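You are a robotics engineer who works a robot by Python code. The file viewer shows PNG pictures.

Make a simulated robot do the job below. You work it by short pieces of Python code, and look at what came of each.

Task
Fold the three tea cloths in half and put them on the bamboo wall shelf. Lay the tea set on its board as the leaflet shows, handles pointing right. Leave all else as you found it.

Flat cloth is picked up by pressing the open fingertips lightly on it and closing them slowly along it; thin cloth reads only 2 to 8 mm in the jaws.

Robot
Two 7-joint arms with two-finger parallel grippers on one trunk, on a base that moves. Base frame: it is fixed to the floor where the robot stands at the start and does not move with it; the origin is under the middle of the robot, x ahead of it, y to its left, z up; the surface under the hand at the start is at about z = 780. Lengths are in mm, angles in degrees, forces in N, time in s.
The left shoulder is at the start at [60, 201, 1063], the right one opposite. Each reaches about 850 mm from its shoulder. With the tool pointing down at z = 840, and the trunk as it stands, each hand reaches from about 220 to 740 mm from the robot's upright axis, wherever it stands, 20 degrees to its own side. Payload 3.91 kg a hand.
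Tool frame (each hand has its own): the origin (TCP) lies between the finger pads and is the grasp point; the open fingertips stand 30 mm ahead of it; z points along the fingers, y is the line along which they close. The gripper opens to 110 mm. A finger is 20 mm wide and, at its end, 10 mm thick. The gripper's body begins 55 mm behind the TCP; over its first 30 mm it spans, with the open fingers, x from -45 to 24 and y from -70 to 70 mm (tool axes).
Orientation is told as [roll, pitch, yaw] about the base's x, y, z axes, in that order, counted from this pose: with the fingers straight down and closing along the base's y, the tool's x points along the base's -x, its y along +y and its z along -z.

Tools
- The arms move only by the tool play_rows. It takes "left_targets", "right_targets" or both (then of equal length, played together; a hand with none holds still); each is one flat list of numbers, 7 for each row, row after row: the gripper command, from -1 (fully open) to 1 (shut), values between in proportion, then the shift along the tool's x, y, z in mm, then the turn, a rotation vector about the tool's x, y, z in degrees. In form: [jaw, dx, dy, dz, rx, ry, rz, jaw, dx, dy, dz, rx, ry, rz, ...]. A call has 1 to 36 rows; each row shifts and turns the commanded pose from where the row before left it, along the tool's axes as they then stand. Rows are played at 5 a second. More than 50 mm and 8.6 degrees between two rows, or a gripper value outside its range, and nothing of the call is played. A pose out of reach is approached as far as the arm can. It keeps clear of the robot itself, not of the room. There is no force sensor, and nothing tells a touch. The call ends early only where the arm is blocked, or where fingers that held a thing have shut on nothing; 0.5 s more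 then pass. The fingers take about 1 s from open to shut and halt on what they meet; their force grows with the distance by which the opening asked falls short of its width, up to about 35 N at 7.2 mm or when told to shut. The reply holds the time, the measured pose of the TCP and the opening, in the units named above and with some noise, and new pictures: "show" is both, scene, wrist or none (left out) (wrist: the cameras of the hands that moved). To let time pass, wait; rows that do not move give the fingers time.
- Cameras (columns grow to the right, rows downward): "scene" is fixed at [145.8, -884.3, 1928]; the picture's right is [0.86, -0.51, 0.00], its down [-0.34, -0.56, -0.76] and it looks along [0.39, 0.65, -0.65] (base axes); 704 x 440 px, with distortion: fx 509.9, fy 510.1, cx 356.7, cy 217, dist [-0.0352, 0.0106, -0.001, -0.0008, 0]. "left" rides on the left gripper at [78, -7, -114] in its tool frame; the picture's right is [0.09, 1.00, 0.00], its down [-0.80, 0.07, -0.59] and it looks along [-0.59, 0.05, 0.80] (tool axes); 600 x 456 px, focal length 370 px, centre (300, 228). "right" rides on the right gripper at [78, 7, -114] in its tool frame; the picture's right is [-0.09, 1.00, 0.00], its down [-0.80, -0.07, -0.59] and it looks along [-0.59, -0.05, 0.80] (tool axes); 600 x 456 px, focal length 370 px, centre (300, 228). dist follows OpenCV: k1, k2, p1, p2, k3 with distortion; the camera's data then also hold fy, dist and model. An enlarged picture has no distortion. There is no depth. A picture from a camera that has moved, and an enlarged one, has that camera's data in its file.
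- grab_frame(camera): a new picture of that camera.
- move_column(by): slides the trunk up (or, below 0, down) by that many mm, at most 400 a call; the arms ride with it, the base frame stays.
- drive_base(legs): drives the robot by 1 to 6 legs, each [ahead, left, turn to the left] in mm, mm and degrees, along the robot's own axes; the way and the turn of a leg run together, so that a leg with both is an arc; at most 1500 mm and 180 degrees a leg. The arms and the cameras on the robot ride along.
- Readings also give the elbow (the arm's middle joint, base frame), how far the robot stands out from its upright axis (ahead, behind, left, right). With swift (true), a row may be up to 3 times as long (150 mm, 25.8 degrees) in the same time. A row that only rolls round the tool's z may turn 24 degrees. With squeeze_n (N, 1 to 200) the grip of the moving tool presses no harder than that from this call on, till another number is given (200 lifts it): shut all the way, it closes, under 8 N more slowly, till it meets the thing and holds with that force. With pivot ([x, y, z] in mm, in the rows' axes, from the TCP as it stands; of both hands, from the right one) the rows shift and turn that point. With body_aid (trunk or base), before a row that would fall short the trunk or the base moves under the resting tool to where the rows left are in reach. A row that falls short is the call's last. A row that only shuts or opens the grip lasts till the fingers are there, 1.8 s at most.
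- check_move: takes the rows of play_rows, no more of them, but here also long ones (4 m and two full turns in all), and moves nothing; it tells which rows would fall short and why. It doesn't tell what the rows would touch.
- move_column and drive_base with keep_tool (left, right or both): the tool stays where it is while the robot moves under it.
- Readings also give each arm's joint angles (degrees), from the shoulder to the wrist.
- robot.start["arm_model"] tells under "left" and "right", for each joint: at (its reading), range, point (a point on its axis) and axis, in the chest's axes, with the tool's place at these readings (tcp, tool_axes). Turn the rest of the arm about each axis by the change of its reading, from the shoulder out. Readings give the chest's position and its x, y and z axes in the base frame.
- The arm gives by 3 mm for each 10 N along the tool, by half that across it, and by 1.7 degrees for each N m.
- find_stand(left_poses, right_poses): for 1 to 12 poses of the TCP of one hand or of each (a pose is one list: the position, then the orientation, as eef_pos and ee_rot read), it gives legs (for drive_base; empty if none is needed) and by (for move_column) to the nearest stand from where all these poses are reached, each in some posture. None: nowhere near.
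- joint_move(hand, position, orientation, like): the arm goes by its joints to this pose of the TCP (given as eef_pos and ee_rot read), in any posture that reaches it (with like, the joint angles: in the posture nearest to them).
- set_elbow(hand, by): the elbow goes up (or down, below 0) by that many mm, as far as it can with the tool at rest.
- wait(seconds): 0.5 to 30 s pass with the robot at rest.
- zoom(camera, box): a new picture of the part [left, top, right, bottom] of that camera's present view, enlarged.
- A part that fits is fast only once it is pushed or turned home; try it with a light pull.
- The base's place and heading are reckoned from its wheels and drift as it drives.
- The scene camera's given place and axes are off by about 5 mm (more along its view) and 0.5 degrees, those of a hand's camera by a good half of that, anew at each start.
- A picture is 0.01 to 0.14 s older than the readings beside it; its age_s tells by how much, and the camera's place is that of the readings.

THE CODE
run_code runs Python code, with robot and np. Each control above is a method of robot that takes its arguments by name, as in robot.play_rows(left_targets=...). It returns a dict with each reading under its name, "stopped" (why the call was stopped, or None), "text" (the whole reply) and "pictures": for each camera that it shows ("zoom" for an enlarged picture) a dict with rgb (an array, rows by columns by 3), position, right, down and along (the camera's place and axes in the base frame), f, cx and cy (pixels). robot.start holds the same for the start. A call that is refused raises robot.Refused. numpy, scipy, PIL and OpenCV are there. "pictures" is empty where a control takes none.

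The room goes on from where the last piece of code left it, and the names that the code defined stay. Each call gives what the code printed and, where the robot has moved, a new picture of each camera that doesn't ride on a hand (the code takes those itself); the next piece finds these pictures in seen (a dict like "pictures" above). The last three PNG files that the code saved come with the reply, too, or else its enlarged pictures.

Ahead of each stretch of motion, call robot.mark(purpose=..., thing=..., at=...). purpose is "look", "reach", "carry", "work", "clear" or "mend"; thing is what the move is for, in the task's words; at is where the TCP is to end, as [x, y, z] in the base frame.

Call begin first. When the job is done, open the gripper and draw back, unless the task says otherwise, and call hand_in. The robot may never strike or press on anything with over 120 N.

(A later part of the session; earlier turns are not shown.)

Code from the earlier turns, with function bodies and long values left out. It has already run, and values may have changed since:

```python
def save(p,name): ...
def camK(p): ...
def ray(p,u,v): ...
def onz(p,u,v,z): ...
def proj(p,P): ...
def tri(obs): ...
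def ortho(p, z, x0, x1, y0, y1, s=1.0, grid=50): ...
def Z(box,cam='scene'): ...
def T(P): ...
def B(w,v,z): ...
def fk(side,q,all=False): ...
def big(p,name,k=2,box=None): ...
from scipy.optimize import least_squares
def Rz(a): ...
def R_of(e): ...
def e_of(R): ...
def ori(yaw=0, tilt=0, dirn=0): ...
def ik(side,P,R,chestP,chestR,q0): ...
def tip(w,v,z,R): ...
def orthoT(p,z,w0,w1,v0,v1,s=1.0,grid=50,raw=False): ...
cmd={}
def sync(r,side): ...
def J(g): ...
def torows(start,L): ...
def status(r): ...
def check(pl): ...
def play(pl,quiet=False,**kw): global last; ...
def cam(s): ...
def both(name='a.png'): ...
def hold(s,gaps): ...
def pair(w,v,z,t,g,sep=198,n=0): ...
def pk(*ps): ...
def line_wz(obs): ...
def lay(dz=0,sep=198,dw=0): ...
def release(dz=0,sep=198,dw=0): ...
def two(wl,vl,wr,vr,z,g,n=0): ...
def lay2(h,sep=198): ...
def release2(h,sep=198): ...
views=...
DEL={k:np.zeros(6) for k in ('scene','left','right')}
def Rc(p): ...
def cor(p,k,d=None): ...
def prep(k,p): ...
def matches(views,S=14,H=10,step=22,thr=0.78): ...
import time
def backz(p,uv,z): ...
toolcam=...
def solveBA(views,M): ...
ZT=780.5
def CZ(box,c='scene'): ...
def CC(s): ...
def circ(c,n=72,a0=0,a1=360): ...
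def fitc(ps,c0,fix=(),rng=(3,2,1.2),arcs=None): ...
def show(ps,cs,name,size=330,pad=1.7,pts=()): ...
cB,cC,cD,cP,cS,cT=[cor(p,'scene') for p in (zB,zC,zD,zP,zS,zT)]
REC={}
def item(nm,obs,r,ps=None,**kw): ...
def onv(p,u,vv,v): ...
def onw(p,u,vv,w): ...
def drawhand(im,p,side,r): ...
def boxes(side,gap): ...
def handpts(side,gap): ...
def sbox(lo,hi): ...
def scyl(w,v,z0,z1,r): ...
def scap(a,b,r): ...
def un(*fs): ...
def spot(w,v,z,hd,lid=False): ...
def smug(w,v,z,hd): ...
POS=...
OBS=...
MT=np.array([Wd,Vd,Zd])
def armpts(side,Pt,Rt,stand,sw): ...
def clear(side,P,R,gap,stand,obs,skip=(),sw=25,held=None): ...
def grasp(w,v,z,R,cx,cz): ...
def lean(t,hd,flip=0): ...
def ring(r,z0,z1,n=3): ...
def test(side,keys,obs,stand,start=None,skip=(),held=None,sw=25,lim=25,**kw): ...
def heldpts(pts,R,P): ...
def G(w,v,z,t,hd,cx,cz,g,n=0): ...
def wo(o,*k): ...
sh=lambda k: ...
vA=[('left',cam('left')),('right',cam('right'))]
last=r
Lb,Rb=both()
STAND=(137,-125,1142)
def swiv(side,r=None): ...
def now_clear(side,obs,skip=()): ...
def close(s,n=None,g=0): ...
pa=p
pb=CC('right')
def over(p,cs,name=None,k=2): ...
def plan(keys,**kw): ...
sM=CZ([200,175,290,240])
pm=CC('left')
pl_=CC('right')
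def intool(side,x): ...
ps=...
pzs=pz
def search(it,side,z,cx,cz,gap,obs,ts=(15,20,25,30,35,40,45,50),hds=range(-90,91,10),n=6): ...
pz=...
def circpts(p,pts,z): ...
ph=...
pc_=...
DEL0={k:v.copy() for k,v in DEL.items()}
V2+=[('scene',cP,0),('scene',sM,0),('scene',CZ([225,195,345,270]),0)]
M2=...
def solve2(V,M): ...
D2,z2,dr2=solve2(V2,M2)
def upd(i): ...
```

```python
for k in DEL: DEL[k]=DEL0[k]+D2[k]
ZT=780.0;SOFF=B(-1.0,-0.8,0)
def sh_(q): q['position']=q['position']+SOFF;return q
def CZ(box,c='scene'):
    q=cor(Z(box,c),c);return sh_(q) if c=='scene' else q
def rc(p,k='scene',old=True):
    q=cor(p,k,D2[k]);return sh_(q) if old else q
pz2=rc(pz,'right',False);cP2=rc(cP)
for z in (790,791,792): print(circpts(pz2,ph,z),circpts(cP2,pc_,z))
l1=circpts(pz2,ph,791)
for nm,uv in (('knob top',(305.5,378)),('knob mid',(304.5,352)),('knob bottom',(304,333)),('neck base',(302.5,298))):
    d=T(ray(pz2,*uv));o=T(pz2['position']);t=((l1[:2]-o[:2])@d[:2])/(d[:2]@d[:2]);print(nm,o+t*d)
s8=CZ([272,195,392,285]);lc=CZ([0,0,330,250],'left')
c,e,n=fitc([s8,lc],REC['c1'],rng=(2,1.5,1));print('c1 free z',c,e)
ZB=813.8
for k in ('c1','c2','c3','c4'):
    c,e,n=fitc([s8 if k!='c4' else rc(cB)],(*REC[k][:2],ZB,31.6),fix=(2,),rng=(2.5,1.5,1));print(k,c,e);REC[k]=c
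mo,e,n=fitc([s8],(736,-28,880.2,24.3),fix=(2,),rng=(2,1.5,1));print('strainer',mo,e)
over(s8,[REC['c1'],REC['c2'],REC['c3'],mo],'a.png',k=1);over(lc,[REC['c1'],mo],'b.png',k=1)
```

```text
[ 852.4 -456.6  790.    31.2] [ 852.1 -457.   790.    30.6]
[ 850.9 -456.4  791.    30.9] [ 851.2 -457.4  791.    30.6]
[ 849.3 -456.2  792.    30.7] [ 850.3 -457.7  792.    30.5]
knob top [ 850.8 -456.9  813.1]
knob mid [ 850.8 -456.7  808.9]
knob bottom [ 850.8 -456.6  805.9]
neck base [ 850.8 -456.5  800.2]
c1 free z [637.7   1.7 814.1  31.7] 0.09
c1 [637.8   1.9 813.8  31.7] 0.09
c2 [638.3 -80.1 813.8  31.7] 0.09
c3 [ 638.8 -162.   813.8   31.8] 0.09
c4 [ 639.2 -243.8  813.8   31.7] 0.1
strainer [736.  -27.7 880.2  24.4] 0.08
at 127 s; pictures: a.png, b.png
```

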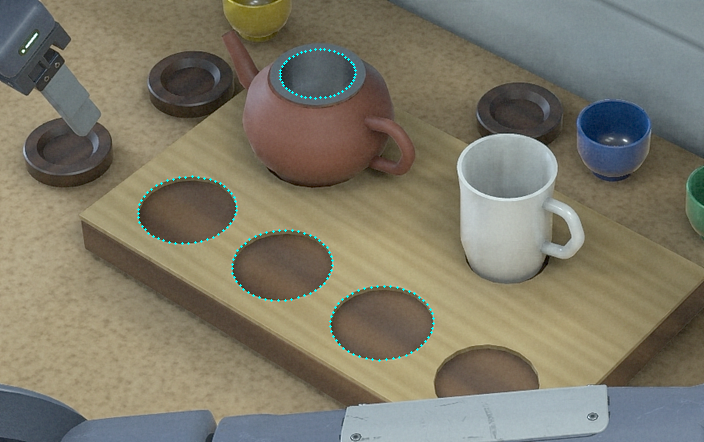

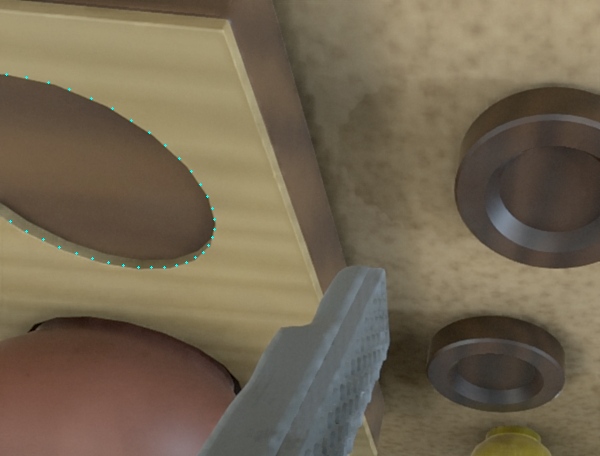

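```python
lw,lv=851.0,-456.8;POS['lid']=(lw,lv)
gl=G(lw,lv,808.7,40,-5,5,24.5,32,4)
test('right',[gl],OBS,STAND,v=25,sw=50)
robot.mark(purpose='reach',thing='teapot lid',at=gl[0].tolist())
play(plan({'right':[gl]},v=25),quiet=True);pq=CZ([190,50,410,220],'right');close('right',20)
pzl=CZ([190,50,410,220],'right');save(np.hstack([pq['rgb'],pzl['rgb']]),'a.png')
Pl=np.array(last['right_eef_pos']);Rl=R_of(last['right_ee_rot'])
hld=heldpts(np.vstack([ring(23,0,8,2),ring(31,8,11,2)])+[lw,lv,780],gl[1],gl[0])
hl2=28
kC=[G(lw-8,lv,828,40,-5,5,24.5,0,2),G(760,-400,890,40,5,5,24.5,0),G(690,-220,945,40,20,5,24.5,0),G(720,-70,935,40,hl2,5,24.5,0),G(736,-27.7,917,40,hl2,5,24.5,0,2.5)]
test('right',[(*k[:2],15,k[3]) for k in kC],wo(OBS,'lid'),STAND,held=hld,skip=('table',),v=38)
pl=plan({'right':kC},v=38);r=check(pl)
```

```text
right 6 rows Lmax 547 {'lid': (4.3, 'f1', 6), 'table': (20.8, 'f1', 6)}
left tcp [619.4 123.9 875.9] err [ 0.7 -0.2  0.7] ang [-0.   0.   0.1] gap 74.0 q [  35.   50.   28.  116. -117.   32.   86.] elb [ 406.  290. 1296.]
right tcp [ 839.3 -455.5  830.8] err [0.2 0.2 0.1] ang [ 0.1 -0.1  0.3] gap 14.8 q [  40.   78.   44.   66. -114.   30.   53.] elb [ 450. -549. 1135.]
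t 131.2 stopped None chest [ 137.8 -126.1 1142.8]
right 19 rows Lmax 546 {'pot': (7.3, 'held', 19), 'mug': (22.9, 'held', 14)}
19 rows: every row is in reach
at 131 s; pictures: scene, a.png
```

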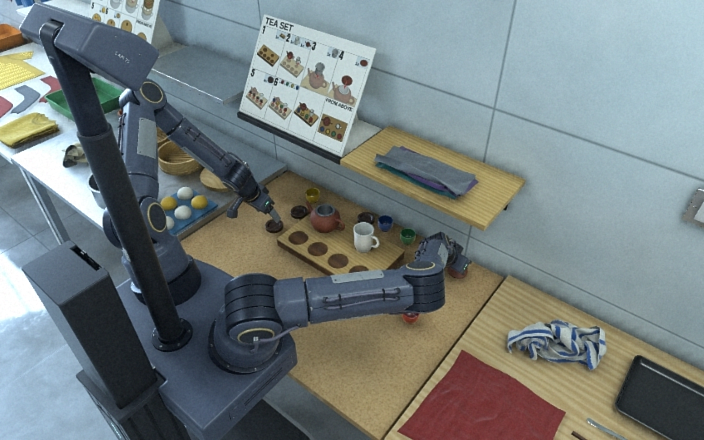

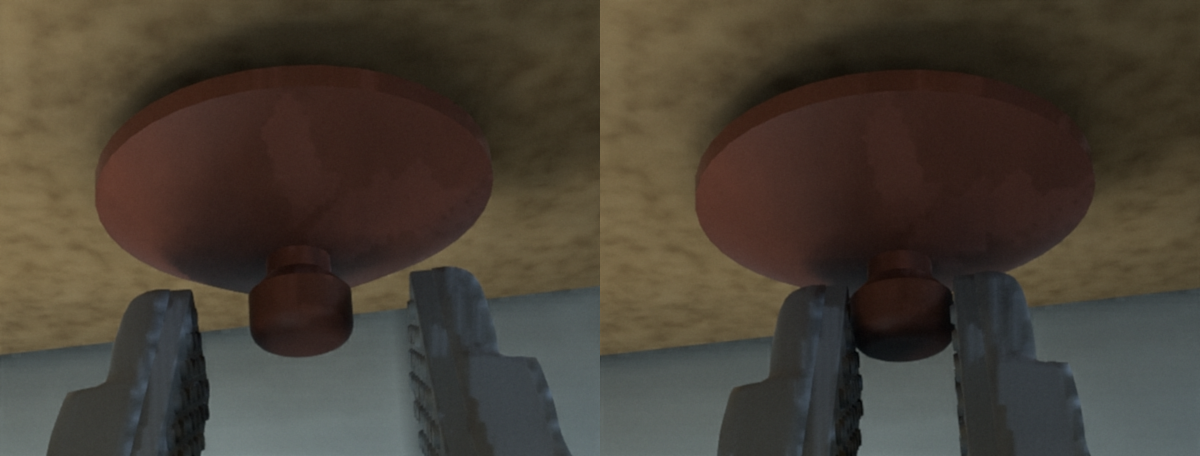

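```python
robot.mark(purpose='carry',thing='teapot lid',at=kC[-1][0].tolist())
play(pl);now_clear('right',wo(OBS,'lid'))
pz=CZ([190,50,410,220],'right');pw_=CZ([170,0,430,200],'right')
lidc=(B(lw,lv,791)-Pl)@Rl;X=intool('right',lidc);print(X)
b,e,n=fitc([pw_],(736,-27.7,880.2,24.3),fix=(2,3),arcs=[(150,265)],rng=(2.5,1.5,1));print('mouth',b,e)
l0,e,n=fitc([pzl],(lw,lv,788,30.7),fix=(2,3),arcs=[(110,240)],rng=(2,1,.7));print('lid low edge at pick',l0,e)
l1,e,n=fitc([pw_],(X[0],X[1],X[2]-3,30.7),fix=(2,3),arcs=[(143,273)],rng=(2,1,.7));print('lid low edge now',l1,e)
over(pw_,[b,l1],'a.png');save(np.hstack([pzl['rgb'],pz['rgb']]),'b.png')
```

```text
left tcp [618.9 125.1 875.7] err [0.3 1.  0.5] ang [-0.   0.   0.1] gap 74.0 q [  35.   50.   28.  116. -117.   32.   86.] elb [ 406.  290. 1296.]
right tcp [725.7 -33.8 939.6] err [ 0.2 -0.5  0.6] ang [-0.1  0.  -0.2] gap 14.8 q [   6.   79.   52.   86. -118.   50.   65.] elb [ 525. -383. 1188.]
t 135.9 stopped None chest [ 137.7 -125.  1141.9]
right swivel 72 L 475 [('pot', (29.1, 'f1')), ('shelf', (42.9, 'arm')), ('leaflet', (66.1, 'arm')), ('brk', (68.5, 'arm'))]
[736.1 -28.7 899.8]
mouth [736.1 -27.7 880.2  24.3] 0.0
lid low edge at pick [ 850.2 -456.1  788.    30.7] 0.0
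lid low edge now [735.3 -28.3 896.8  30.7] 0.05
at 136 s; pictures: scene, a.png, b.png
```

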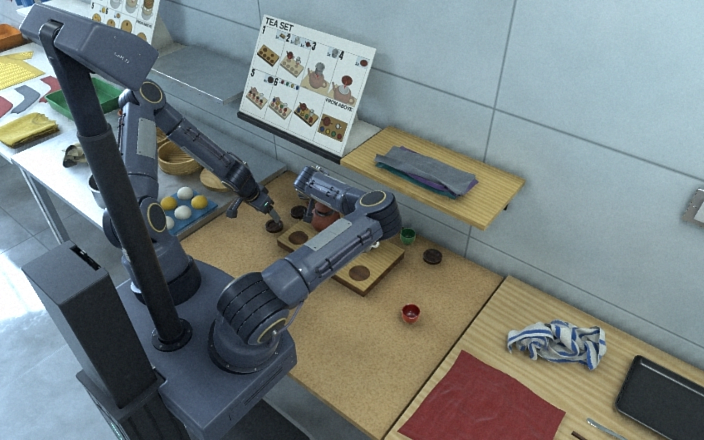

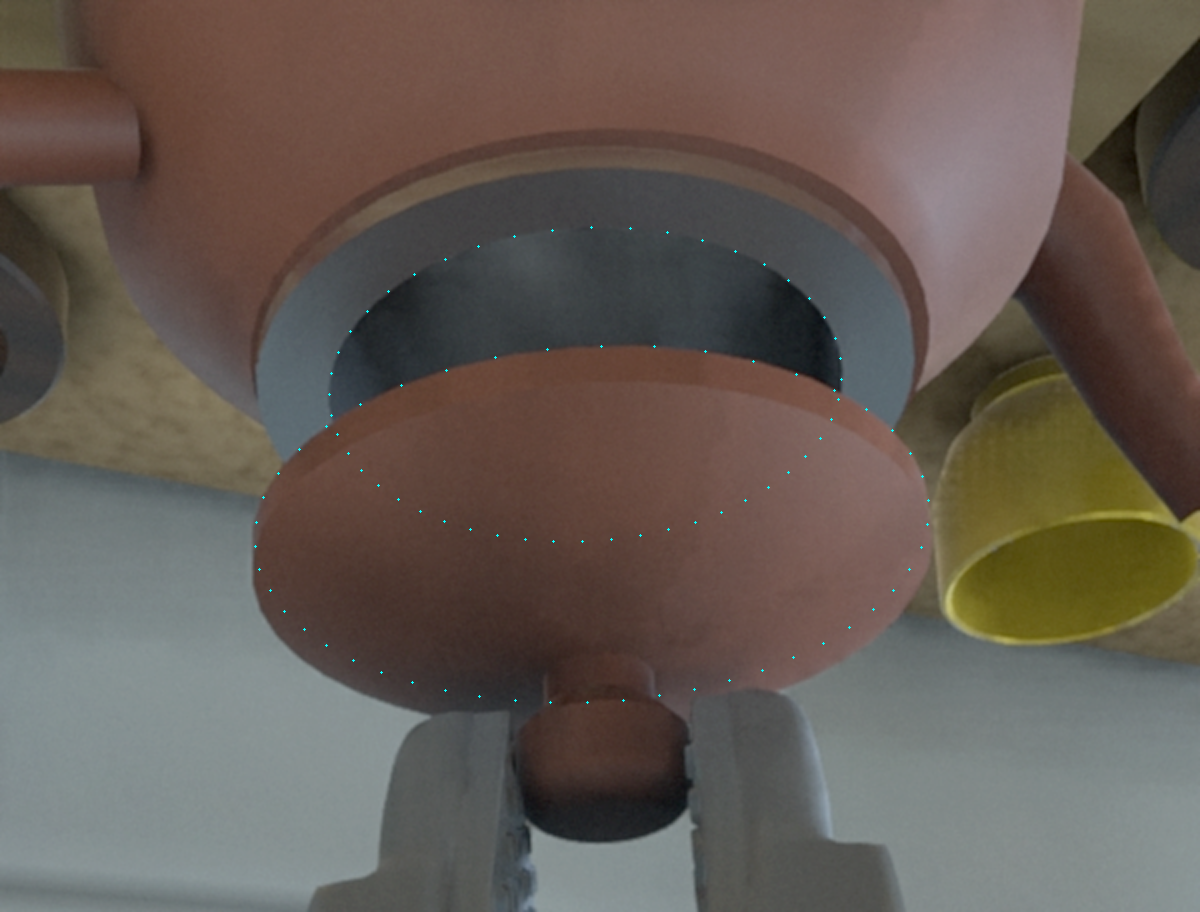

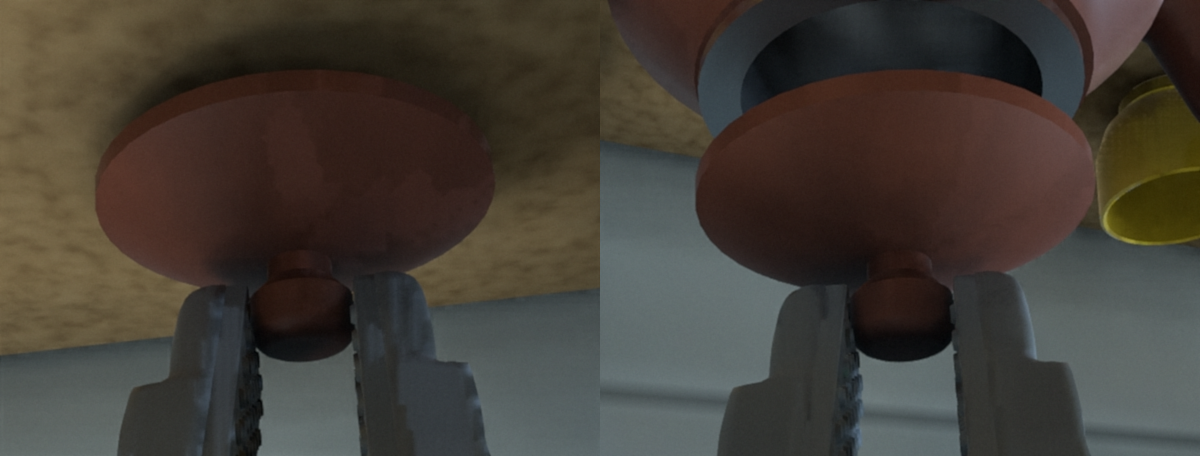

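```python
kl=G(736.6,-27.0,900.2,40,hl2,5,24.5,0,4)
play(plan({'right':[kl]},win=1));pw_=CZ([170,20,430,220],'right');save(pw_,'a.png')
del OBS['lid'];OBS['pot']=un(spot(735,-27,809.8,-90),scyl(736,-27.5,870,884,31),scyl(736,-27.5,870,890,18),scyl(736,-27.5,870,906,8))
for k in ('red','green','blue','yel','co1','co2','coA','coB'): POS[k]=(POS[k][0]-1,POS[k][1]-0.6)
for k in ('red','green','blue','yel'): OBS[k]=scyl(*POS[k],780,821.5,25)
for k in ('co1','co2','coA','coB'): OBS[k]=scyl(*POS[k],780,794.5,30)
search('coA','right',789,7,26,72,OBS,hds=range(0,91,5))
search('coA','left',789,7,26,72,OBS,hds=range(-90,20,5),n=3)
search('co2','left',789,7,26,72,wo(OBS,'co1'))
search('blue','right',808,0,19,62,wo(OBS,'coA','green','coB'),hds=range(0,91,5))
search('yel','left',808,0,19,62,wo(OBS,'co1','co2'),n=3)
```

```text
left tcp [618.9 125.1 875.7] err [0.3 1.  0.5] ang [-0.   0.   0.1] gap 74.0 q [  35.   50.   28.  116. -117.   32.   86.] elb [ 406.  290. 1296.]
right tcp [726.7 -33.1 923. ] err [ 0.6 -0.5  0.8] ang [-0.1  0.  -0.2] gap 14.8 q [   6.   81.   51.   86. -120.   49.   66.] elb [ 526. -381. 1178.]
t 137.3 stopped None chest [ 137.7 -125.  1141.9]
coA right
    (40, 60, 632, [('blue', (5.1, 'f2b')), ('board', (5.7, 'f1b')), ('mug', (11.7, 'cam'))])
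    (40, 55, 623, [('mug', (-1.2, 'cam')), ('blue', (2.3, 'f2b')), ('board', (6.1, 'f1b'))])
    (35, 55, 632, [('mug', (-1.3, 'cam')), ('blue', (5.6, 'f2b')), ('board', (8.1, 'f1b'))])
    (45, 60, 627, [('board', (-2.0, 'cam')), ('blue', (1.5, 'f2b')), ('mug', (8.0, 'arm'))])
    (45, 55, 617, [('board', (-2.0, 'cam')), ('mug', (-1.2, 'cam')), ('blue', (-0.3, 'f2b'))])
    (30, 15, 619, [('blue', (-2.1, 'f2b')), ('pot', (-0.1, 'cam')), ('mug', (12.4, 'cam'))])
coA left
    (35, -60, 630, [('pot', (6.4, 'cam')), ('board', (7.6, 'f2b')), ('wall', (11.8, 'f1'))])
    (30, 10, 612, [('blue', (-1.1, 'f2b')), ('pot', (0.2, 'cam')), ('mug', (11.4, 'cam'))])
    (25, 10, 625, [('blue', (-1.2, 'f2b')), ('pot', (5.2, 'cam')), ('mug', (11.4, 'cam'))])
co2 left
    (50, -50, 513, [('board', (13.1, 'f2')), ('yel', (13.7, 'f1')), ('table', (17.9, 'cam'))])
    (45, -50, 513, [('board', (12.5, 'f2')), ('yel', (13.1, 'f1')), ('table', (31.8, 'cam'))])
    (40, -50, 513, [('board', (11.9, 'f2')), ('yel', (12.5, 'f1')), ('pot', (40.1, 'bump'))])
    (35, -50, 516, [('board', (11.4, 'f2')), ('yel', (12.0, 'f1')), ('pot', (33.2, 'bump'))])
    (30, -50, 520, [('board', (11.0, 'f2')), ('yel', (11.6, 'f1')), ('pot', (26.6, 'bump'))])
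    (25, -50, 526, [('board', (10.7, 'f2')), ('yel', (11.3, 'f1')), ('pot', (20.6, 'bump'))])
blue right
    (35, 60, 632, [('wall', (11.2, 'f2')), ('shelf', (15.2, 'arm')), ('mug', (17.7, 'body'))])
    (40, 60, 626, [('wall', (11.1, 'f2')), ('mug', (17.7, 'body')), ('board', (18.1, 'f1b'))])
    (35, 55, 623, [('mug', (10.5, 'body')), ('shelf', (11.9, 'arm')), ('wall', (12.1, 'f2'))])
    (40, 55, 616, [('mug', (10.0, 'body')), ('wall', (12.0, 'f2')), ('shelf', (17.9, 'arm'))])
    (45, 65, 634, [('board', (8.8, 'cam')), ('wall', (10.6, 'f2')), ('mug', (24.5, 'body'))])
    (30, 55, 631, [('shelf', (8.3, 'arm')), ('wall', (12.3, 'f2')), ('mug', (13.5, 'body'))])
yel left
    (40, -70, 635, [('board', (35.7, 'f2')), ('shelf', (36.8, 'arm')), ('wall', (44.8, 'body'))])
    (40, -60, 611, [('board', (30.5, 'f2')), ('shelf', (31.2, 'arm')), ('yel', (47.7, 'body'))])
    (45, -60, 611, [('board', (30.4, 'f2')), ('table', (40.9, 'cam')), ('shelf', (43.0, 'arm'))])
at 137 s; pictures: scene, a.png
```

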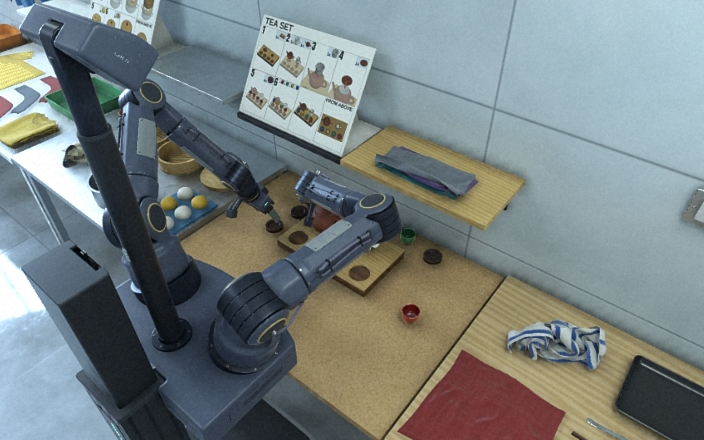

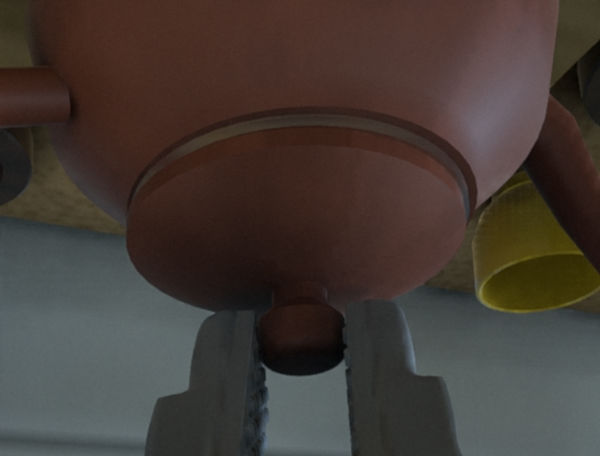

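```python
def search2(it,side,z,cx,cz,gap,obs,stand,ts,hds,Lmax=641,n=4,sw=40):
    out=[]
    for t in ts:
        for hd in hds:
            R=lean(t,hd);res,L=clear(side,grasp(*POS[it],z,R,cx,cz),R,gap,stand,obs,skip=(it,'table'),sw=sw)
            if L<Lmax:
                m=sorted(res.items(),key=lambda x:x[1][0]);out.append((m[0][1][0],t,hd,round(L),m[:5]))
    print(it,side,stand);[print('   ',o[1:]) for o in sorted(out,reverse=True)[:n]]
for st in (STAND,(137,-125,1092)):
    search2('coA','right',789,7,26,70,OBS,st,range(24,46,2),range(50,80,2))
    search2('coA','left',789,7,26,70,OBS,st,range(24,46,2),range(-80,-48,2))
```

```text
coA right (137, -125, 1142)
    (36, 60, 638, [('board', (8.0, 'f1b')), ('blue', (8.4, 'f2b')), ('mug', (11.7, 'cam')), ('wall', (12.7, 'f2')), ('shelf', (34.5, 'arm'))])
    (38, 62, 638, [('board', (7.2, 'f1b')), ('blue', (7.5, 'f2b')), ('wall', (12.5, 'f2')), ('mug', (16.8, 'cam')), ('shelf', (38.0, 'arm'))])
    (38, 60, 635, [('blue', (6.7, 'f2b')), ('board', (7.2, 'f1b')), ('mug', (11.7, 'cam')), ('wall', (12.8, 'f2')), ('shelf', (35.6, 'arm'))])
    (40, 64, 640, [('board', (6.6, 'f1b')), ('blue', (6.6, 'f2b')), ('wall', (12.3, 'f2b')), ('mug', (14.9, 'body')), ('green', (37.6, 'cam'))])
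coA left (137, -125, 1142)
    (30, -62, 641, [('board', (10.3, 'f2b')), ('wall', (11.1, 'f1b')), ('pot', (12.3, 'cam')), ('shelf', (25.9, 'arm')), ('blue', (28.2, 'f2'))])
    (32, -62, 638, [('board', (9.5, 'f2b')), ('pot', (10.7, 'body')), ('wall', (11.5, 'f1b')), ('shelf', (26.3, 'arm')), ('blue', (28.4, 'f2'))])
    (30, -60, 638, [('pot', (7.7, 'cam')), ('board', (10.4, 'f2b')), ('wall', (11.7, 'f1b')), ('shelf', (23.6, 'arm')), ('blue', (27.0, 'f2'))])
    (34, -62, 635, [('pot', (7.4, 'body')), ('board', (8.7, 'f2b')), ('wall', (11.9, 'f1b')), ('shelf', (27.4, 'arm')), ('blue', (28.6, 'f2'))])
coA right (137, -125, 1092)
    (30, 60, 639, [('board', (10.4, 'f1b')), ('wall', (11.7, 'f2b')), ('mug', (11.7, 'cam')), ('blue', (12.8, 'f2b')), ('brk', (27.7, 'arm'))])
    (32, 60, 635, [('board', (9.6, 'f1b')), ('blue', (11.3, 'f2b')), ('mug', (11.7, 'cam')), ('wall', (12.1, 'f2b')), ('brk', (34.5, 'arm'))])
    (32, 62, 638, [('board', (9.5, 'f1b')), ('wall', (11.5, 'f2b')), ('blue', (12.8, 'f2b')), ('mug', (16.8, 'cam')), ('brk', (33.7, 'arm'))])
    (32, 64, 641, [('board', (9.4, 'f1b')), ('wall', (10.9, 'f2b')), ('blue', (13.8, 'f2b')), ('mug', (21.7, 'cam')), ('brk', (32.9, 'arm'))])
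coA left (137, -125, 1092)
    (30, -62, 631, [('board', (10.3, 'f2b')), ('wall', (11.1, 'f1b')), ('pot', (12.3, 'cam')), ('shelf', (28.2, 'arm')), ('blue', (28.2, 'f2'))])
    (30, -64, 634, [('wall', (10.0, 'body')), ('board', (10.2, 'f2b')), ('pot', (13.1, 'body')), ('blue', (29.5, 'f2')), ('shelf', (30.0, 'arm'))])
    (28, -62, 635, [('wall', (10.0, 'body')), ('board', (10.9, 'f2b')), ('pot', (13.5, 'cam')), ('shelf', (27.8, 'arm')), ('blue', (28.1, 'f2'))])
    (26, -60, 636, [('wall', (9.8, 'body')), ('pot', (10.7, 'cam')), ('board', (11.7, 'f2b')), ('shelf', (26.2, 'arm')), ('blue', (26.7, 'f2'))])
at 137 s; pictures: none, as the robot has not moved
```

```python
ZR=ZB-4;dz=ZR-780
aw,av=POS['coA'];tA,hA=37,61
preA=G(aw-8,av-14,835,44,hA,7,26,70)
outR=[G(720,-36,930,42,hl2,5,24.5,34),G(785,-110,925,52,48,6,25,60),G(aw-14,av-22,872,52,hA-2,7,26,70),preA]
st=list(kl[:2])+[32]
test('right',outR,OBS,STAND,start=st,v=30,sw=45,lim=30)
gA=G(aw,av,788.6,tA,hA,7,26,70,3)
test('right',[G(aw-1,av-2,808,40,hA,7,26,70),gA],OBS,STAND,start=preA,v=25,sw=30,lim=30)
hco=heldpts(ring(30,0,14,2)+[aw,av,780],gA[1],gA[0])
w3,v3=REC['c3'][:2]
kA=[G(aw,av,808,40,hA,7,26,0,2),G(aw-5,av-8,845,48,hA,7,26,0,2),G(aw-25,av-50,880,54,55,7,26,0),G(760,-190,925,50,40,7,26,0),G(655,-175,905,tA,25,7,26,0),G(w3,v3,788.6+dz+14,tA,20,7,26,0,2)]
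test('right',[(*k[:2],60,k[3]) for k in kA],wo(OBS,'coA'),STAND,start=gA,held=hco,skip=('table',),v=32,sw=30,lim=30)
old=cmd['right'];cmd['right']=st;plR=plan({'right':outR},v=30);r=check(plR)
r=check(plan({'right':outR+[G(aw-1,av-2,808,40,hA,7,26,70),gA]+kA[:4]},v=35));cmd['right']=old
```

```text
right 11 rows Lmax 608 {'shelf': (-3.8, 'arm', 8), 'mug': (1.9, 'cam', 9), 'pot': (6.0, 'f1', 1), 'wall': (21.1, 'f2', 11), 'blue': (22.9, 'f2', 11), 'board': (23.3, 'f1', 11), 'stack': (25.2, 'arm', 8)}
right 7 rows Lmax 638 {'shelf': (0.9, 'arm', 1), 'table': (3.1, 'f1', 7), 'coA': (5.0, 'f1', 4), 'board': (7.4, 'f1b', 7), 'blue': (7.6, 'f2b', 7), 'wall': (12.6, 'f2', 7), 'mug': (14.1, 'cam', 1), 'stack': (29.6, 'arm', 1)}
right 17 rows Lmax 638 {'shelf': (-4.5, 'arm', 7), 'mug': (4.3, 'held', 9), 'board': (8.2, 'f1b', 1), 'blue': (8.5, 'f2b', 1), 'wall': (13.0, 'f2', 1), 'stack': (24.9, 'arm', 6)}
11 rows: every row is in reach
23 rows: every row is in reach
at 137 s; pictures: scene
```

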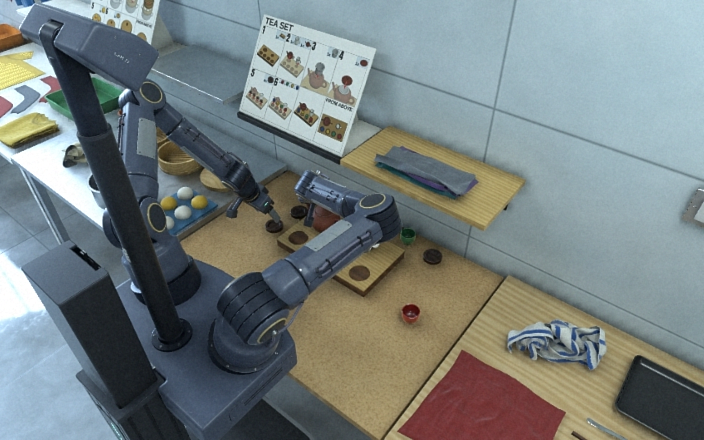

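```python
def optpath(side,A,Bq,mids,cx,cz,gap,obs,held=None,skip=(),sw=30,stand=None,iters=500,cap=22,Lmax=639,seed=0,ns=5):
    stand=stand or STAND;rng=np.random.default_rng(seed);H,N=handpts(side,gap);fing=np.char.startswith(N,'f')
    keep=(np.arange(len(H))%3==0)|(fing&(H[:,2]>=10));
    for nm,(lo,hi) in boxes(side,round(gap)).items(): keep|=(N==nm)&(((H==lo)|(H==hi)).sum(1)>=2)
    H=H[keep];fing=fing[keep]
    if held is not None: H=np.vstack([H,held]);fing=np.r_[fing,[True]*len(held)]
    def seg(a,b):
        Q=[];Ls=[]
        for f in np.linspace(0,1,ns+1)[1:]:
            x=a*(1-f)+b*f;P,R,_,_=G(*x,cx,cz,gap);Pt=MT@P;Rt=MT@R;S,E,Wr,L=armpts(side,Pt,Rt,stand,sw)
            Q.append(np.vstack([H@Rt.T+Pt,np.linspace(Wr,E,10),np.linspace(Wr,Pt-135*Rt[:,2],3)]));Ls.append(L)
        rad=np.tile(np.r_[np.zeros(len(H)),np.linspace(48,52,10),[42]*3],ns);fm=np.tile(np.r_[fing,[False]*13],ns);Q=np.vstack(Q);c=0
        for k,fn in obs.items():
            d=fn(Q)-rad
            if k in skip: d=np.where(fm,99,d)
            d=d.reshape(ns,-1).min(1);c+=(np.maximum(cap-d,0)**3).sum()/100
        d=a-b;ln=np.linalg.norm(d*[1,1,1,3,3])
        return c*max(ln,60)/100+(np.maximum(np.array(Ls)-Lmax,0)**2).sum()+0.06*ln+0.0003*ln*ln
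    X=[np.array(x,float) for x in [A]+list(mids)+[Bq]];C=[seg(X[i],X[i+1]) for i in range(len(X)-1)]
    for it in range(iters):
        i=rng.integers(1,len(X)-1);s=rng.choice([0.3,1,2.5]);x=X[i]+rng.normal(size=5)*[5,6,5,2,2.5]*s*(rng.random(5)<0.6)
        a,b=seg(X[i-1],x),seg(x,X[i+1])
        if a+b<C[i-1]+C[i]: X[i]=x;C[i-1],C[i]=a,b
    print(np.round(C,1));[print(x.round(1)) for x in X];return X
t0=time.time()
ob={k:OBS[k] for k in ('shelf','wall','board','pot','mug','blue','green','brk')}
XA=optpath('right',(aw,av,788.6,tA,hA),(650,-190,880,tA,25),[(aw,av,812,42,hA),(aw-5,av-30,845,54,65),(aw-30,av-110,880,58,55),(760,-290,900,50,35)],7,26,70,ob,held=hco,iters=700)
print(time.time()-t0)
test('right',[G(*x,7,26,70) for x in XA[1:]],wo(OBS,'coA'),STAND,start=gA,held=hco,skip=('table',),v=30,sw=30,lim=30)
```

```text
[52.8 29.2 31.8 23.6  9.5]
[867.3 -93.6 788.6  37.   61. ]
[864.6 -70.9 832.6  48.8  67.4]
[ 867.1 -101.7  865.9   61.7   60.3]
[ 839.2 -215.   923.8   71.6   50.3]
[ 679.7 -279.   908.9   46.4   30.9]
[ 650. -190.  880.   37.   25.]
6.226412296295166
right 19 rows Lmax 637 {'board': (8.3, 'f1b', 1), 'blue': (10.3, 'f2b', 1), 'wall': (12.7, 'f2', 1), 'mug': (12.8, 'body', 6), 'shelf': (13.6, 'arm', 5)}
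at 137 s; pictures: none, as the robot has not moved
```

```python
for stz in (1142,1072):
    st_=(137,-125,stz);print('== right',stz)
    tt=37 if stz>1100 else 32
    g_=G(aw,av,788.6,tt,hA,7,26,70);h_=heldpts(ring(30,0,14,2)+[aw,av,780],g_[1],g_[0])
    X=optpath('right',(aw,av,788.6,tt,hA),(650,-190,880,tt,25),XA[1:-1],7,26,70,ob,held=h_,iters=1500,stand=st_,sw=40)
    test('right',[G(*x,7,26,70) for x in X[1:]],wo(OBS,'coA'),st_,start=g_,held=h_,skip=('table',),v=30,sw=40,lim=30)
    if stz>1100: XA1=X
    else: XA2=X
    print('== left',stz)
    g_=G(aw,av,788.6,31,-62,7,26,70);h_=heldpts(ring(30,0,14,2)+[aw,av,780],g_[1],g_[0])
    obl={k:OBS[k] for k in ('shelf','wall','board','pot','mug','blue','yel','brk')}
    X=optpath('left',(aw,av,788.6,31,-62),(640,-20,880,31,-20),[(aw,av+10,815,38,-62),(aw-5,av+60,850,50,-65),(aw-40,av+130,890,55,-50),(720,90,920,45,-30)],7,26,70,obl,held=h_,iters=1500,stand=st_,sw=35)
    test('left',[G(*x,7,26,70) for x in X[1:]],wo(OBS,'coA'),st_,start=g_,held=h_,skip=('table',),v=30,sw=35,lim=30)
```

```text
== right 1142
[47.   6.3 10.3 22.6  7. ]
[867.3 -93.6 788.6  37.   61. ]
[861.9 -73.1 844.2  51.1  70. ]
[860.7 -91.5 879.8  66.1  66.1]
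[ 837.  -177.3  925.2   71.9   57.2]
[ 668.8 -190.7  935.2   49.7   37. ]
[ 650. -190.  880.   37.   25.]
right 18 rows Lmax 637 {'board': (8.2, 'f1b', 1), 'blue': (9.9, 'f2b', 1), 'wall': (12.8, 'f2', 1), 'mug': (14.8, 'cam', 1), 'shelf': (18.1, 'arm', 4)}
== left 1142
[90.3 32.   7.7 13.  11.9]
[867.3 -93.6 788.6  31.  -62. ]
[ 864.3 -100.2  831.5   43.   -73.6]
[855.5  -2.7 873.   65.2 -75. ]
[802.   33.7 905.   62.1 -58.3]
[699.3  20.  938.4  47.6 -39.1]
[640. -20. 880.  31. -20.]
left 18 rows Lmax 639 {'board': (10.0, 'f2b', 1), 'wall': (11.3, 'f1b', 1), 'pot': (11.6, 'body', 4), 'shelf': (13.7, 'arm', 4), 'blue': (18.6, 'held', 2), 'yel': (23.5, 'cam', 7)}
== right 1072
[38.9  2.3 14.  16.9  6.6]
[867.3 -93.6 788.6  32.   61. ]
[857.5 -80.2 869.5  57.5  73.4]
[858.4 -99.8 873.3  60.9  67.2]
[ 798.1 -199.7  930.1   66.    56.6]
[ 666.9 -200.1  930.4   44.9   37.1]
[ 650. -190.  880.   32.   25.]
right 18 rows Lmax 632 {'board': (9.7, 'f1b', 1), 'wall': (12.1, 'f2b', 1), 'blue': (12.7, 'f2b', 1), 'mug': (14.9, 'cam', 1), 'shelf': (19.5, 'arm', 8)}
== left 1072
[64.4 21.7  9.8 12.8 12.1]
[867.3 -93.6 788.6  31.  -62. ]
[863.9 -98.2 831.7  40.3 -71.6]
[854.2 -29.9 877.   64.5 -80.4]
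[802.5  23.4 917.9  63.4 -59.2]
[699.   18.5 939.7  48.6 -39.8]
[640. -20. 880.  31. -20.]
left 18 rows Lmax 629 {'board': (10.0, 'f2b', 1), 'wall': (11.4, 'f1b', 1), 'pot': (12.4, 'body', 1), 'shelf': (15.9, 'arm', 3), 'blue': (19.3, 'held', 2), 'yel': (28.6, 'cam', 6)}
at 137 s; pictures: none, as the robot has not moved
```

```python
ob2=dict(ob)
XI=optpath('right',(722,-35,925,41,hl2),XA1[1],[(770,-100,940,62,45),XA1[2]],7,26,66,ob2,iters=1200,sw=45)
outR=[G(724,-34,920,41,hl2,5,24.5,34)]+[G(*x,7,26,g) for x,g in zip(XI[1:],(55,70,70))]
test('right',outR,OBS,STAND,start=st,v=30,sw=45,lim=30)
inA=[G(aw-1,av+2,803,40,hA+2,7,26,70),gA]
test('right',inA,OBS,STAND,start=outR[-1],v=22,sw=40,lim=30)
old=cmd['right'];cmd['right']=st;plR=plan({'right':outR},v=30,a=6.5);r=check(plR);cmd['right']=old
```

```text
[19.5  9.7  8.9]
[722. -35. 925.  41.  28.]
[ 770.5 -138.7  915.4   65.6   62.1]
[ 860.  -121.6  897.3   70.    74.5]
[861.9 -73.1 844.2  51.1  70. ]
right 15 rows Lmax 629 {'pot': (5.7, 'f2', 1), 'mug': (16.6, 'cam', 10), 'wall': (17.6, 'f2b', 15), 'shelf': (18.4, 'arm', 11)}
right 7 rows Lmax 638 {'table': (3.1, 'f1', 7), 'coA': (3.8, 'f2', 4), 'board': (7.4, 'f1b', 7), 'blue': (7.6, 'f2b', 7), 'wall': (12.6, 'f2', 7), 'mug': (14.3, 'cam', 7), 'shelf': (18.3, 'arm', 1)}
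16 rows: every row is in reach
at 137 s; pictures: scene
```

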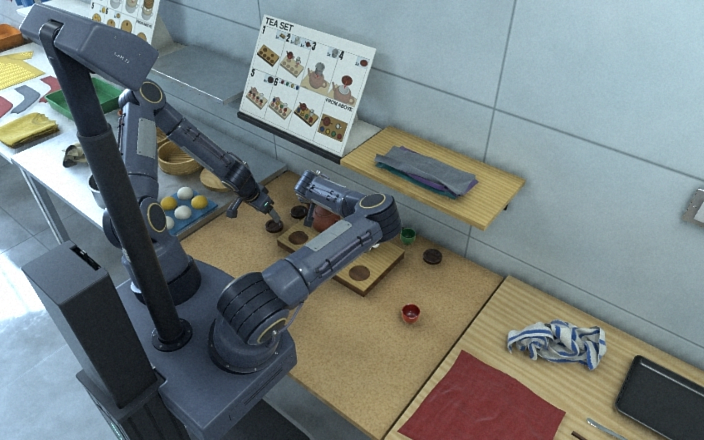

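```python
robot.mark(purpose='clear',thing='teapot lid',at=outR[0][0].tolist())
play({'right':hold('right',[32])},quiet=True)
robot.mark(purpose='reach',thing='coaster behind the board',at=outR[-1][0].tolist())
play(plR);now_clear('right',OBS)
p=CC('right');over(p,[(aw,av,794.3,29.9),(*POS['blue'],820.5,22.8)],'a.png');s9=CZ([290,170,450,280]);save(s9,'b.png')
```

```text
left tcp [618.9 125.  875.7] err [0.2 0.9 0.5] ang [-0.   0.   0.1] gap 74.0 q [  35.   50.   28.  116. -117.   32.   86.] elb [ 405.  290. 1296.]
right tcp [857.  -88.7 866.4] err [ 0.5 -0.7  0.4] ang [ 0.1 -0.2 -0.1] gap 68.8 q [  -3.   91.   -0.   30. -140.  -46.   85.] elb [ 532. -308. 1144.]
t 141.8 stopped None chest [ 138.  -125.1 1141.9]
right swivel 21 L 628 [('shelf', (11.9, 'arm')), ('wall', (17.6, 'f2b')), ('mug', (24.3, 'cam')), ('board', (31.2, 'f1'))]
at 142 s; pictures: scene, a.png, b.png
```

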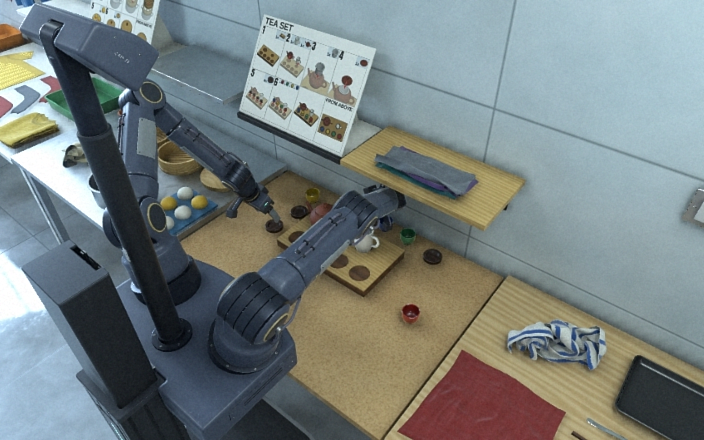

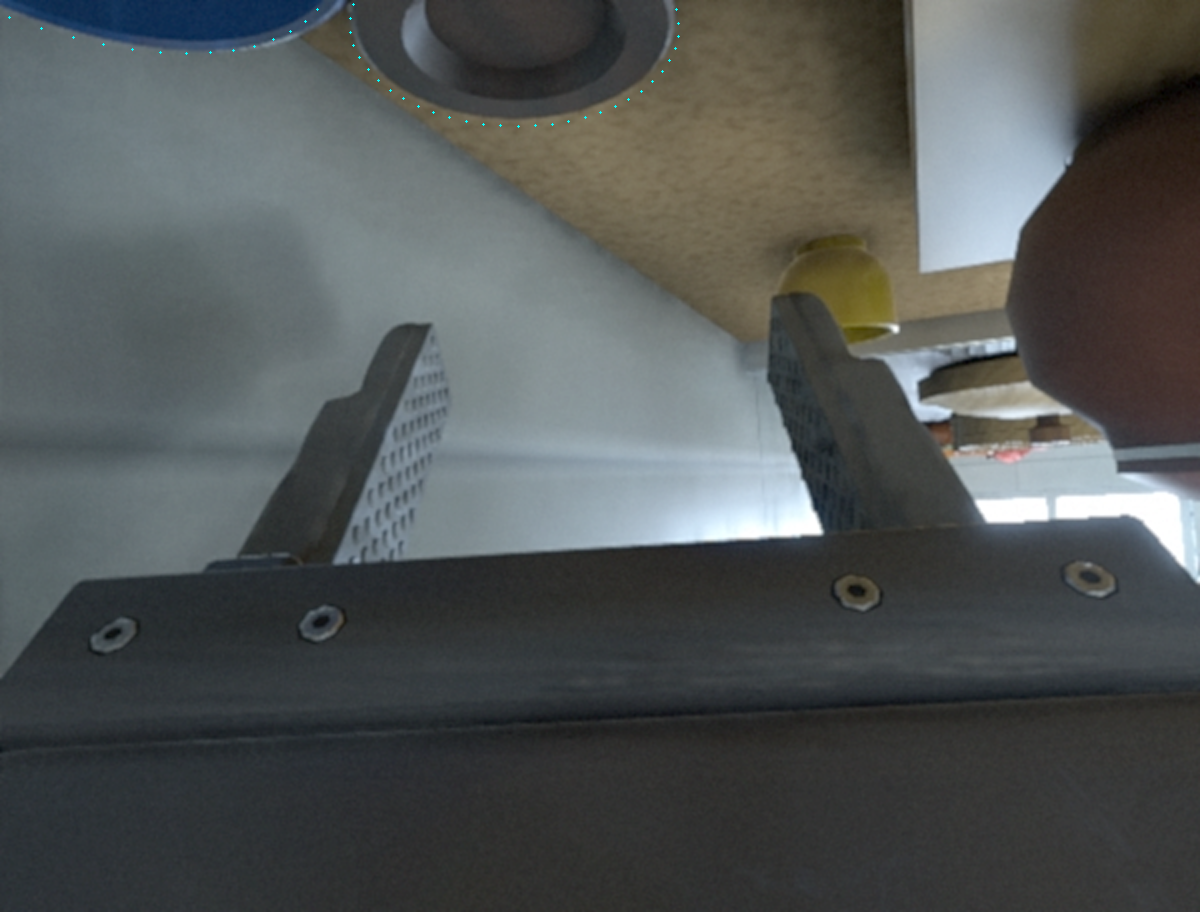

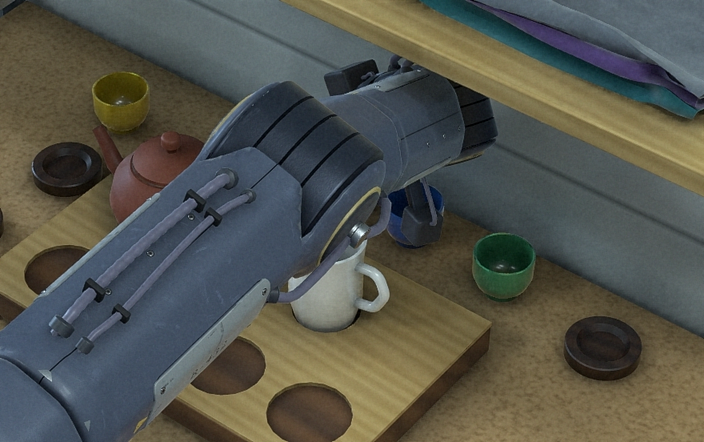

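```python
test('right',inA,OBS,STAND,v=22,sw=18,lim=30)
up0=(aw-1,av+2,803,40,hA+2)
XO=optpath('right',up0,(655,-185,885,tA,25),[(861,-80,840,55,70),(858,-100,875,68,68),(830,-180,920,74,57),XA1[4]],7,26,60,ob,held=hco,iters=2000,sw=18)
kA=[G(*up0,7,26,0,2.5)]+[G(*x,7,26,0) for x in XO[1:]]+[G(w3,v3,788.6+dz+14,tA,20,7,26,0,2)]
test('right',[(*k[:2],60,k[3]) for k in kA],wo(OBS,'coA'),STAND,start=gA,held=hco,skip=('table',),v=30,a=6.5,sw=18,lim=30)
pl=plan({'right':inA},v=22);r=check(pl)
if 'every row' in r['text']:
    robot.mark(purpose='reach',thing='coaster behind the board',at=gA[0].tolist())
    play(pl);now_clear('right',OBS,skip=('table',));p=CZ([150,50,450,280],'right');over(p,[(aw,av,794.3,28.7),(aw,av,780,29.9)],'a.png')
```

```text
right 7 rows Lmax 638 {'table': (3.1, 'f1', 7), 'coA': (3.8, 'f2', 4), 'board': (7.4, 'f1b', 7), 'blue': (7.6, 'f2b', 7), 'shelf': (12.2, 'arm', 1), 'wall': (12.6, 'f2', 7), 'mug': (14.3, 'cam', 7)}
[ 8.3  5.5  6.9 26.2  9.2]
[866.3 -91.6 803.   40.   63. ]
[863.9 -60.  840.5  52.6  70.8]
[863.9 -80.1 882.4  68.8  71.9]
[ 836.8 -130.5  922.6   79.7   67.2]
[ 664.7 -163.7  944.5   51.6   40.8]
[ 655. -185.  885.   37.   25.]
right 23 rows Lmax 638 {'mug': (7.1, 'cam', 11), 'board': (8.0, 'f1b', 1), 'blue': (8.1, 'f2b', 1), 'wall': (13.1, 'f2', 1), 'shelf': (17.9, 'arm', 11)}
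7 rows: every row is in reach
left tcp [618.9 125.1 875.7] err [0.3 1.  0.5] ang [-0.   0.   0.1] gap 74.0 q [  35.   50.   28.  116. -117.   32.   86.] elb [ 407.  291. 1297.]
right tcp [ 863.2 -103.2  814.5] err [ 0.8 -0.8  0.9] ang [ 0.1 -0.   0.2] gap 68.8 q [  -8.   98.  -18.   22. -142.  -45.  106.] elb [ 527. -266. 1118.]
t 143.5 stopped None chest [ 138.1 -125.  1142.8]
right swivel 2 L 639 [('coA', (3.5, 'f1')), ('blue', (8.3, 'f2b')), ('board', (8.8, 'f1b')), ('wall', (12.2, 'f2'))]
at 143 s; pictures: scene, a.png
```

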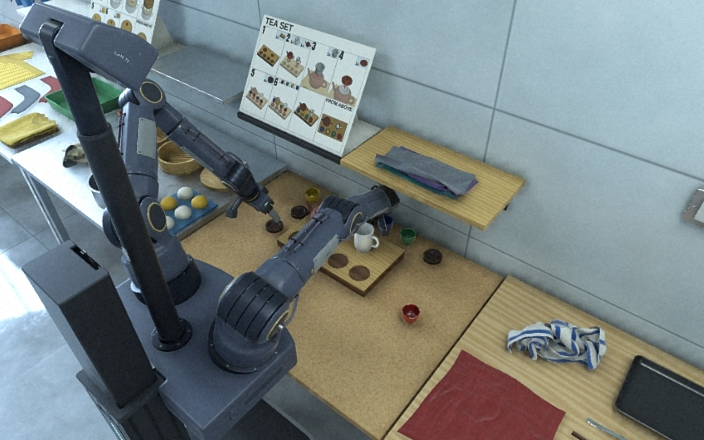

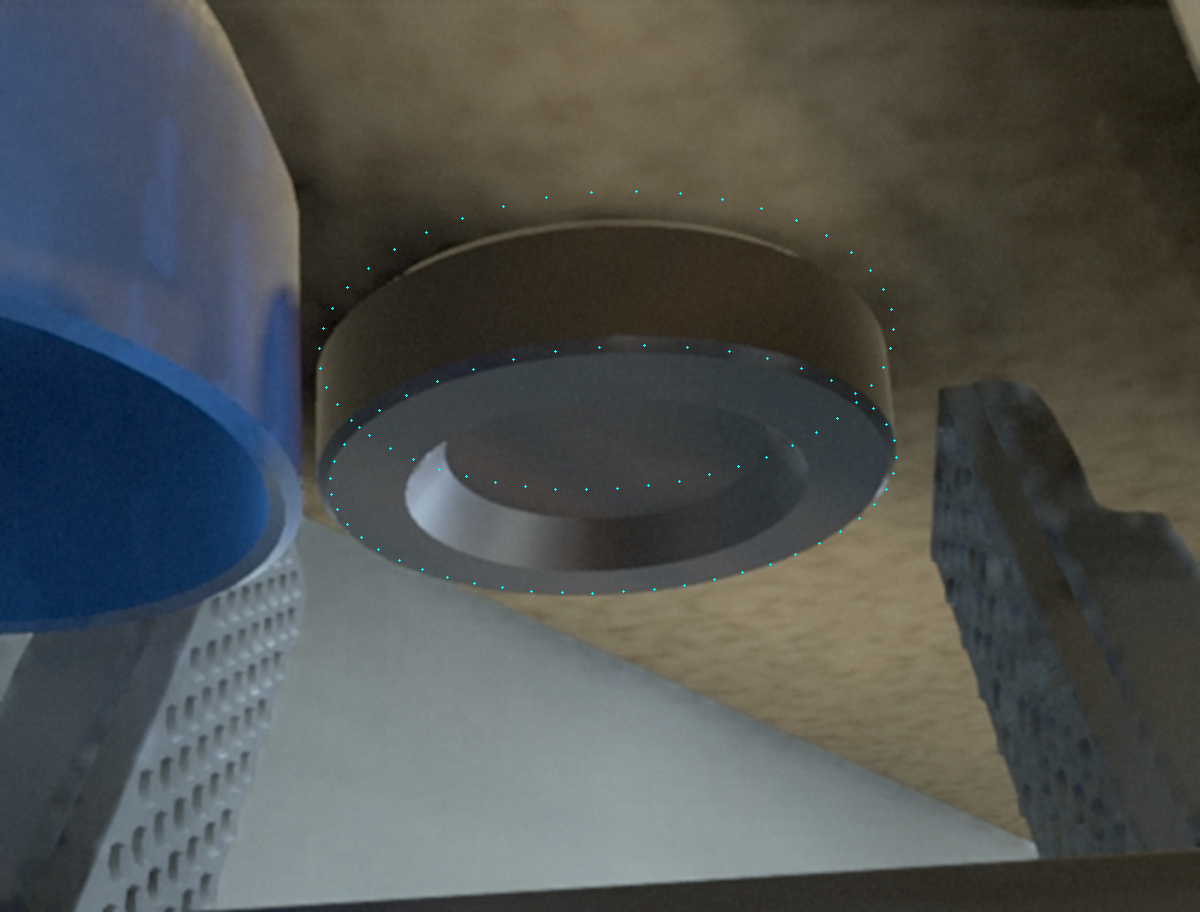

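```python
close('right',20);pA=CZ([150,50,450,280],'right')
PA=np.array(last['right_eef_pos']);RA=R_of(last['right_ee_rot'])
XO=optpath('right',up0,(655,-185,885,tA,25),[XO[1],XO[2],XO[3],(760,-160,950,68,52),(665,-175,935,50,38)],7,26,60,ob,held=hco,iters=3000,sw=0,ns=7)
kA=[G(*up0,7,26,0,2.5)]+[G(*x,7,26,0) for x in XO[1:]]+[G(w3,v3,788.6+dz+14,tA,20,7,26,0,2)]
test('right',[(*k[:2],60,k[3]) for k in kA],wo(OBS,'coA'),STAND,start=gA,held=hco,skip=('table',),v=30,a=6.5,sw=0,lim=30)
pl=plan({'right':kA},v=30,a=6.5);r=check(pl)
a,e,n=fitc([pA],(aw,av,794.3,21),fix=(2,),rng=(2,1.5,1));print(a,e);over(pA,[a],'a.png',k=1)
```

```text
left tcp [618.9 125.1 875.7] err [0.3 1.  0.5] ang [-0.   0.   0.1] gap 74.0 q [  35.   50.   28.  116. -117.   32.   86.] elb [ 407.  291. 1297.]
right tcp [ 863.2 -103.5  813.7] err [ 0.8 -1.1  0.1] ang [ 0.2 -0.   0.3] gap 58.8 q [  -8.   98.  -18.   22. -142.  -45.  105.] elb [ 526. -267. 1117.]
t 145.1 stopped None chest [ 138.1 -125.  1142.9]
[10.4  7.4  6.8 10.9 11.6  3.8]
[866.3 -91.6 803.   40.   63. ]
[864.1 -58.7 840.5  53.1  70.8]
[863.4 -87.9 893.7  72.4  74.4]
[ 825.5 -143.2  918.9   80.    68.1]
[ 742.8 -164.5  940.9   62.2   52. ]
[ 652.4 -179.8  908.5   46.1   34.8]
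[ 655. -185.  885.   37.   25.]
right 24 rows Lmax 638 {'board': (8.0, 'f1b', 1), 'blue': (8.1, 'f2b', 1), 'wall': (13.1, 'f2', 1), 'mug': (14.4, 'cam', 1), 'shelf': (18.5, 'arm', 12), 'green': (28.8, 'cam', 9)}
24 rows: every row is in reach
[868.4 -93.5 794.3  20.7] 0.05
at 145 s; pictures: scene, a.png
```

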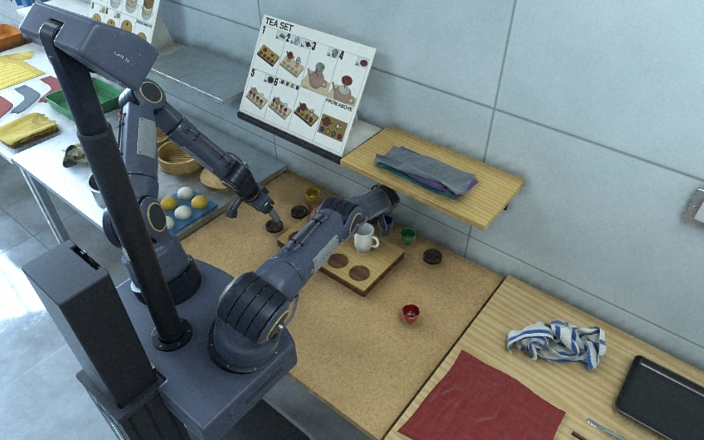

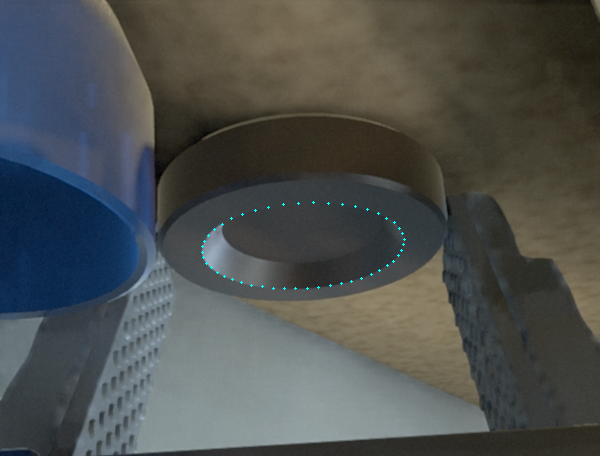

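```python
coc=(B(*a[:3])-PA)@RA
robot.mark(purpose='carry',thing='coaster',at=kA[-1][0].tolist())
play(pl);now_clear('right',wo(OBS,'coA'))
def hovercheck(side,loc,rec,hd,name='a.png',rin=20.7):
    p=CZ([150,20,450,250],side);X=intool(side,loc)
    a,e,n=fitc([p],(*X,rin),fix=(2,3),rng=(1.5,1))
    b,e2,n=fitc([p],rec,fix=(2,3),arcs=[(hd+180-65,hd+180+65)],rng=(2,1.5,1))
    print('held pred',X,'seen',a,e,'target',np.array(rec),'seen',b,e2);over(p,[a,b],name,k=1.6);return a,b
a,b=hovercheck('right',coc,REC['c3'],20)
```

```text
left tcp [618.9 125.1 875.7] err [0.2 1.  0.5] ang [-0.   0.   0.1] gap 74.0 q [  35.   50.   28.  116. -117.   32.   86.] elb [ 406.  290. 1296.]
right tcp [ 629.8 -166.3  857.8] err [ 0.5 -0.8  0.4] ang [-0.   0.1  0.1] gap 58.5 q [-26.  64. -16. 113.   7. -27. -10.] elb [ 467. -252. 1328.]
t 150.2 stopped None chest [ 137.5 -125.  1141.7]
right swivel 5 L 359 [('board', (13.5, 'f2')), ('mug', (36.7, 'f2')), ('table', (47.3, 'f2')), ('pot', (82.8, 'f1'))]
held pred [ 640.2 -162.2  838.3] seen [ 640.4 -161.9  838.3   20.7] 0.02 target [ 638.8 -162.   813.8   31.8] seen [ 638.5 -161.2  813.8   31.8] 0.1
at 150 s; pictures: scene, a.png
```

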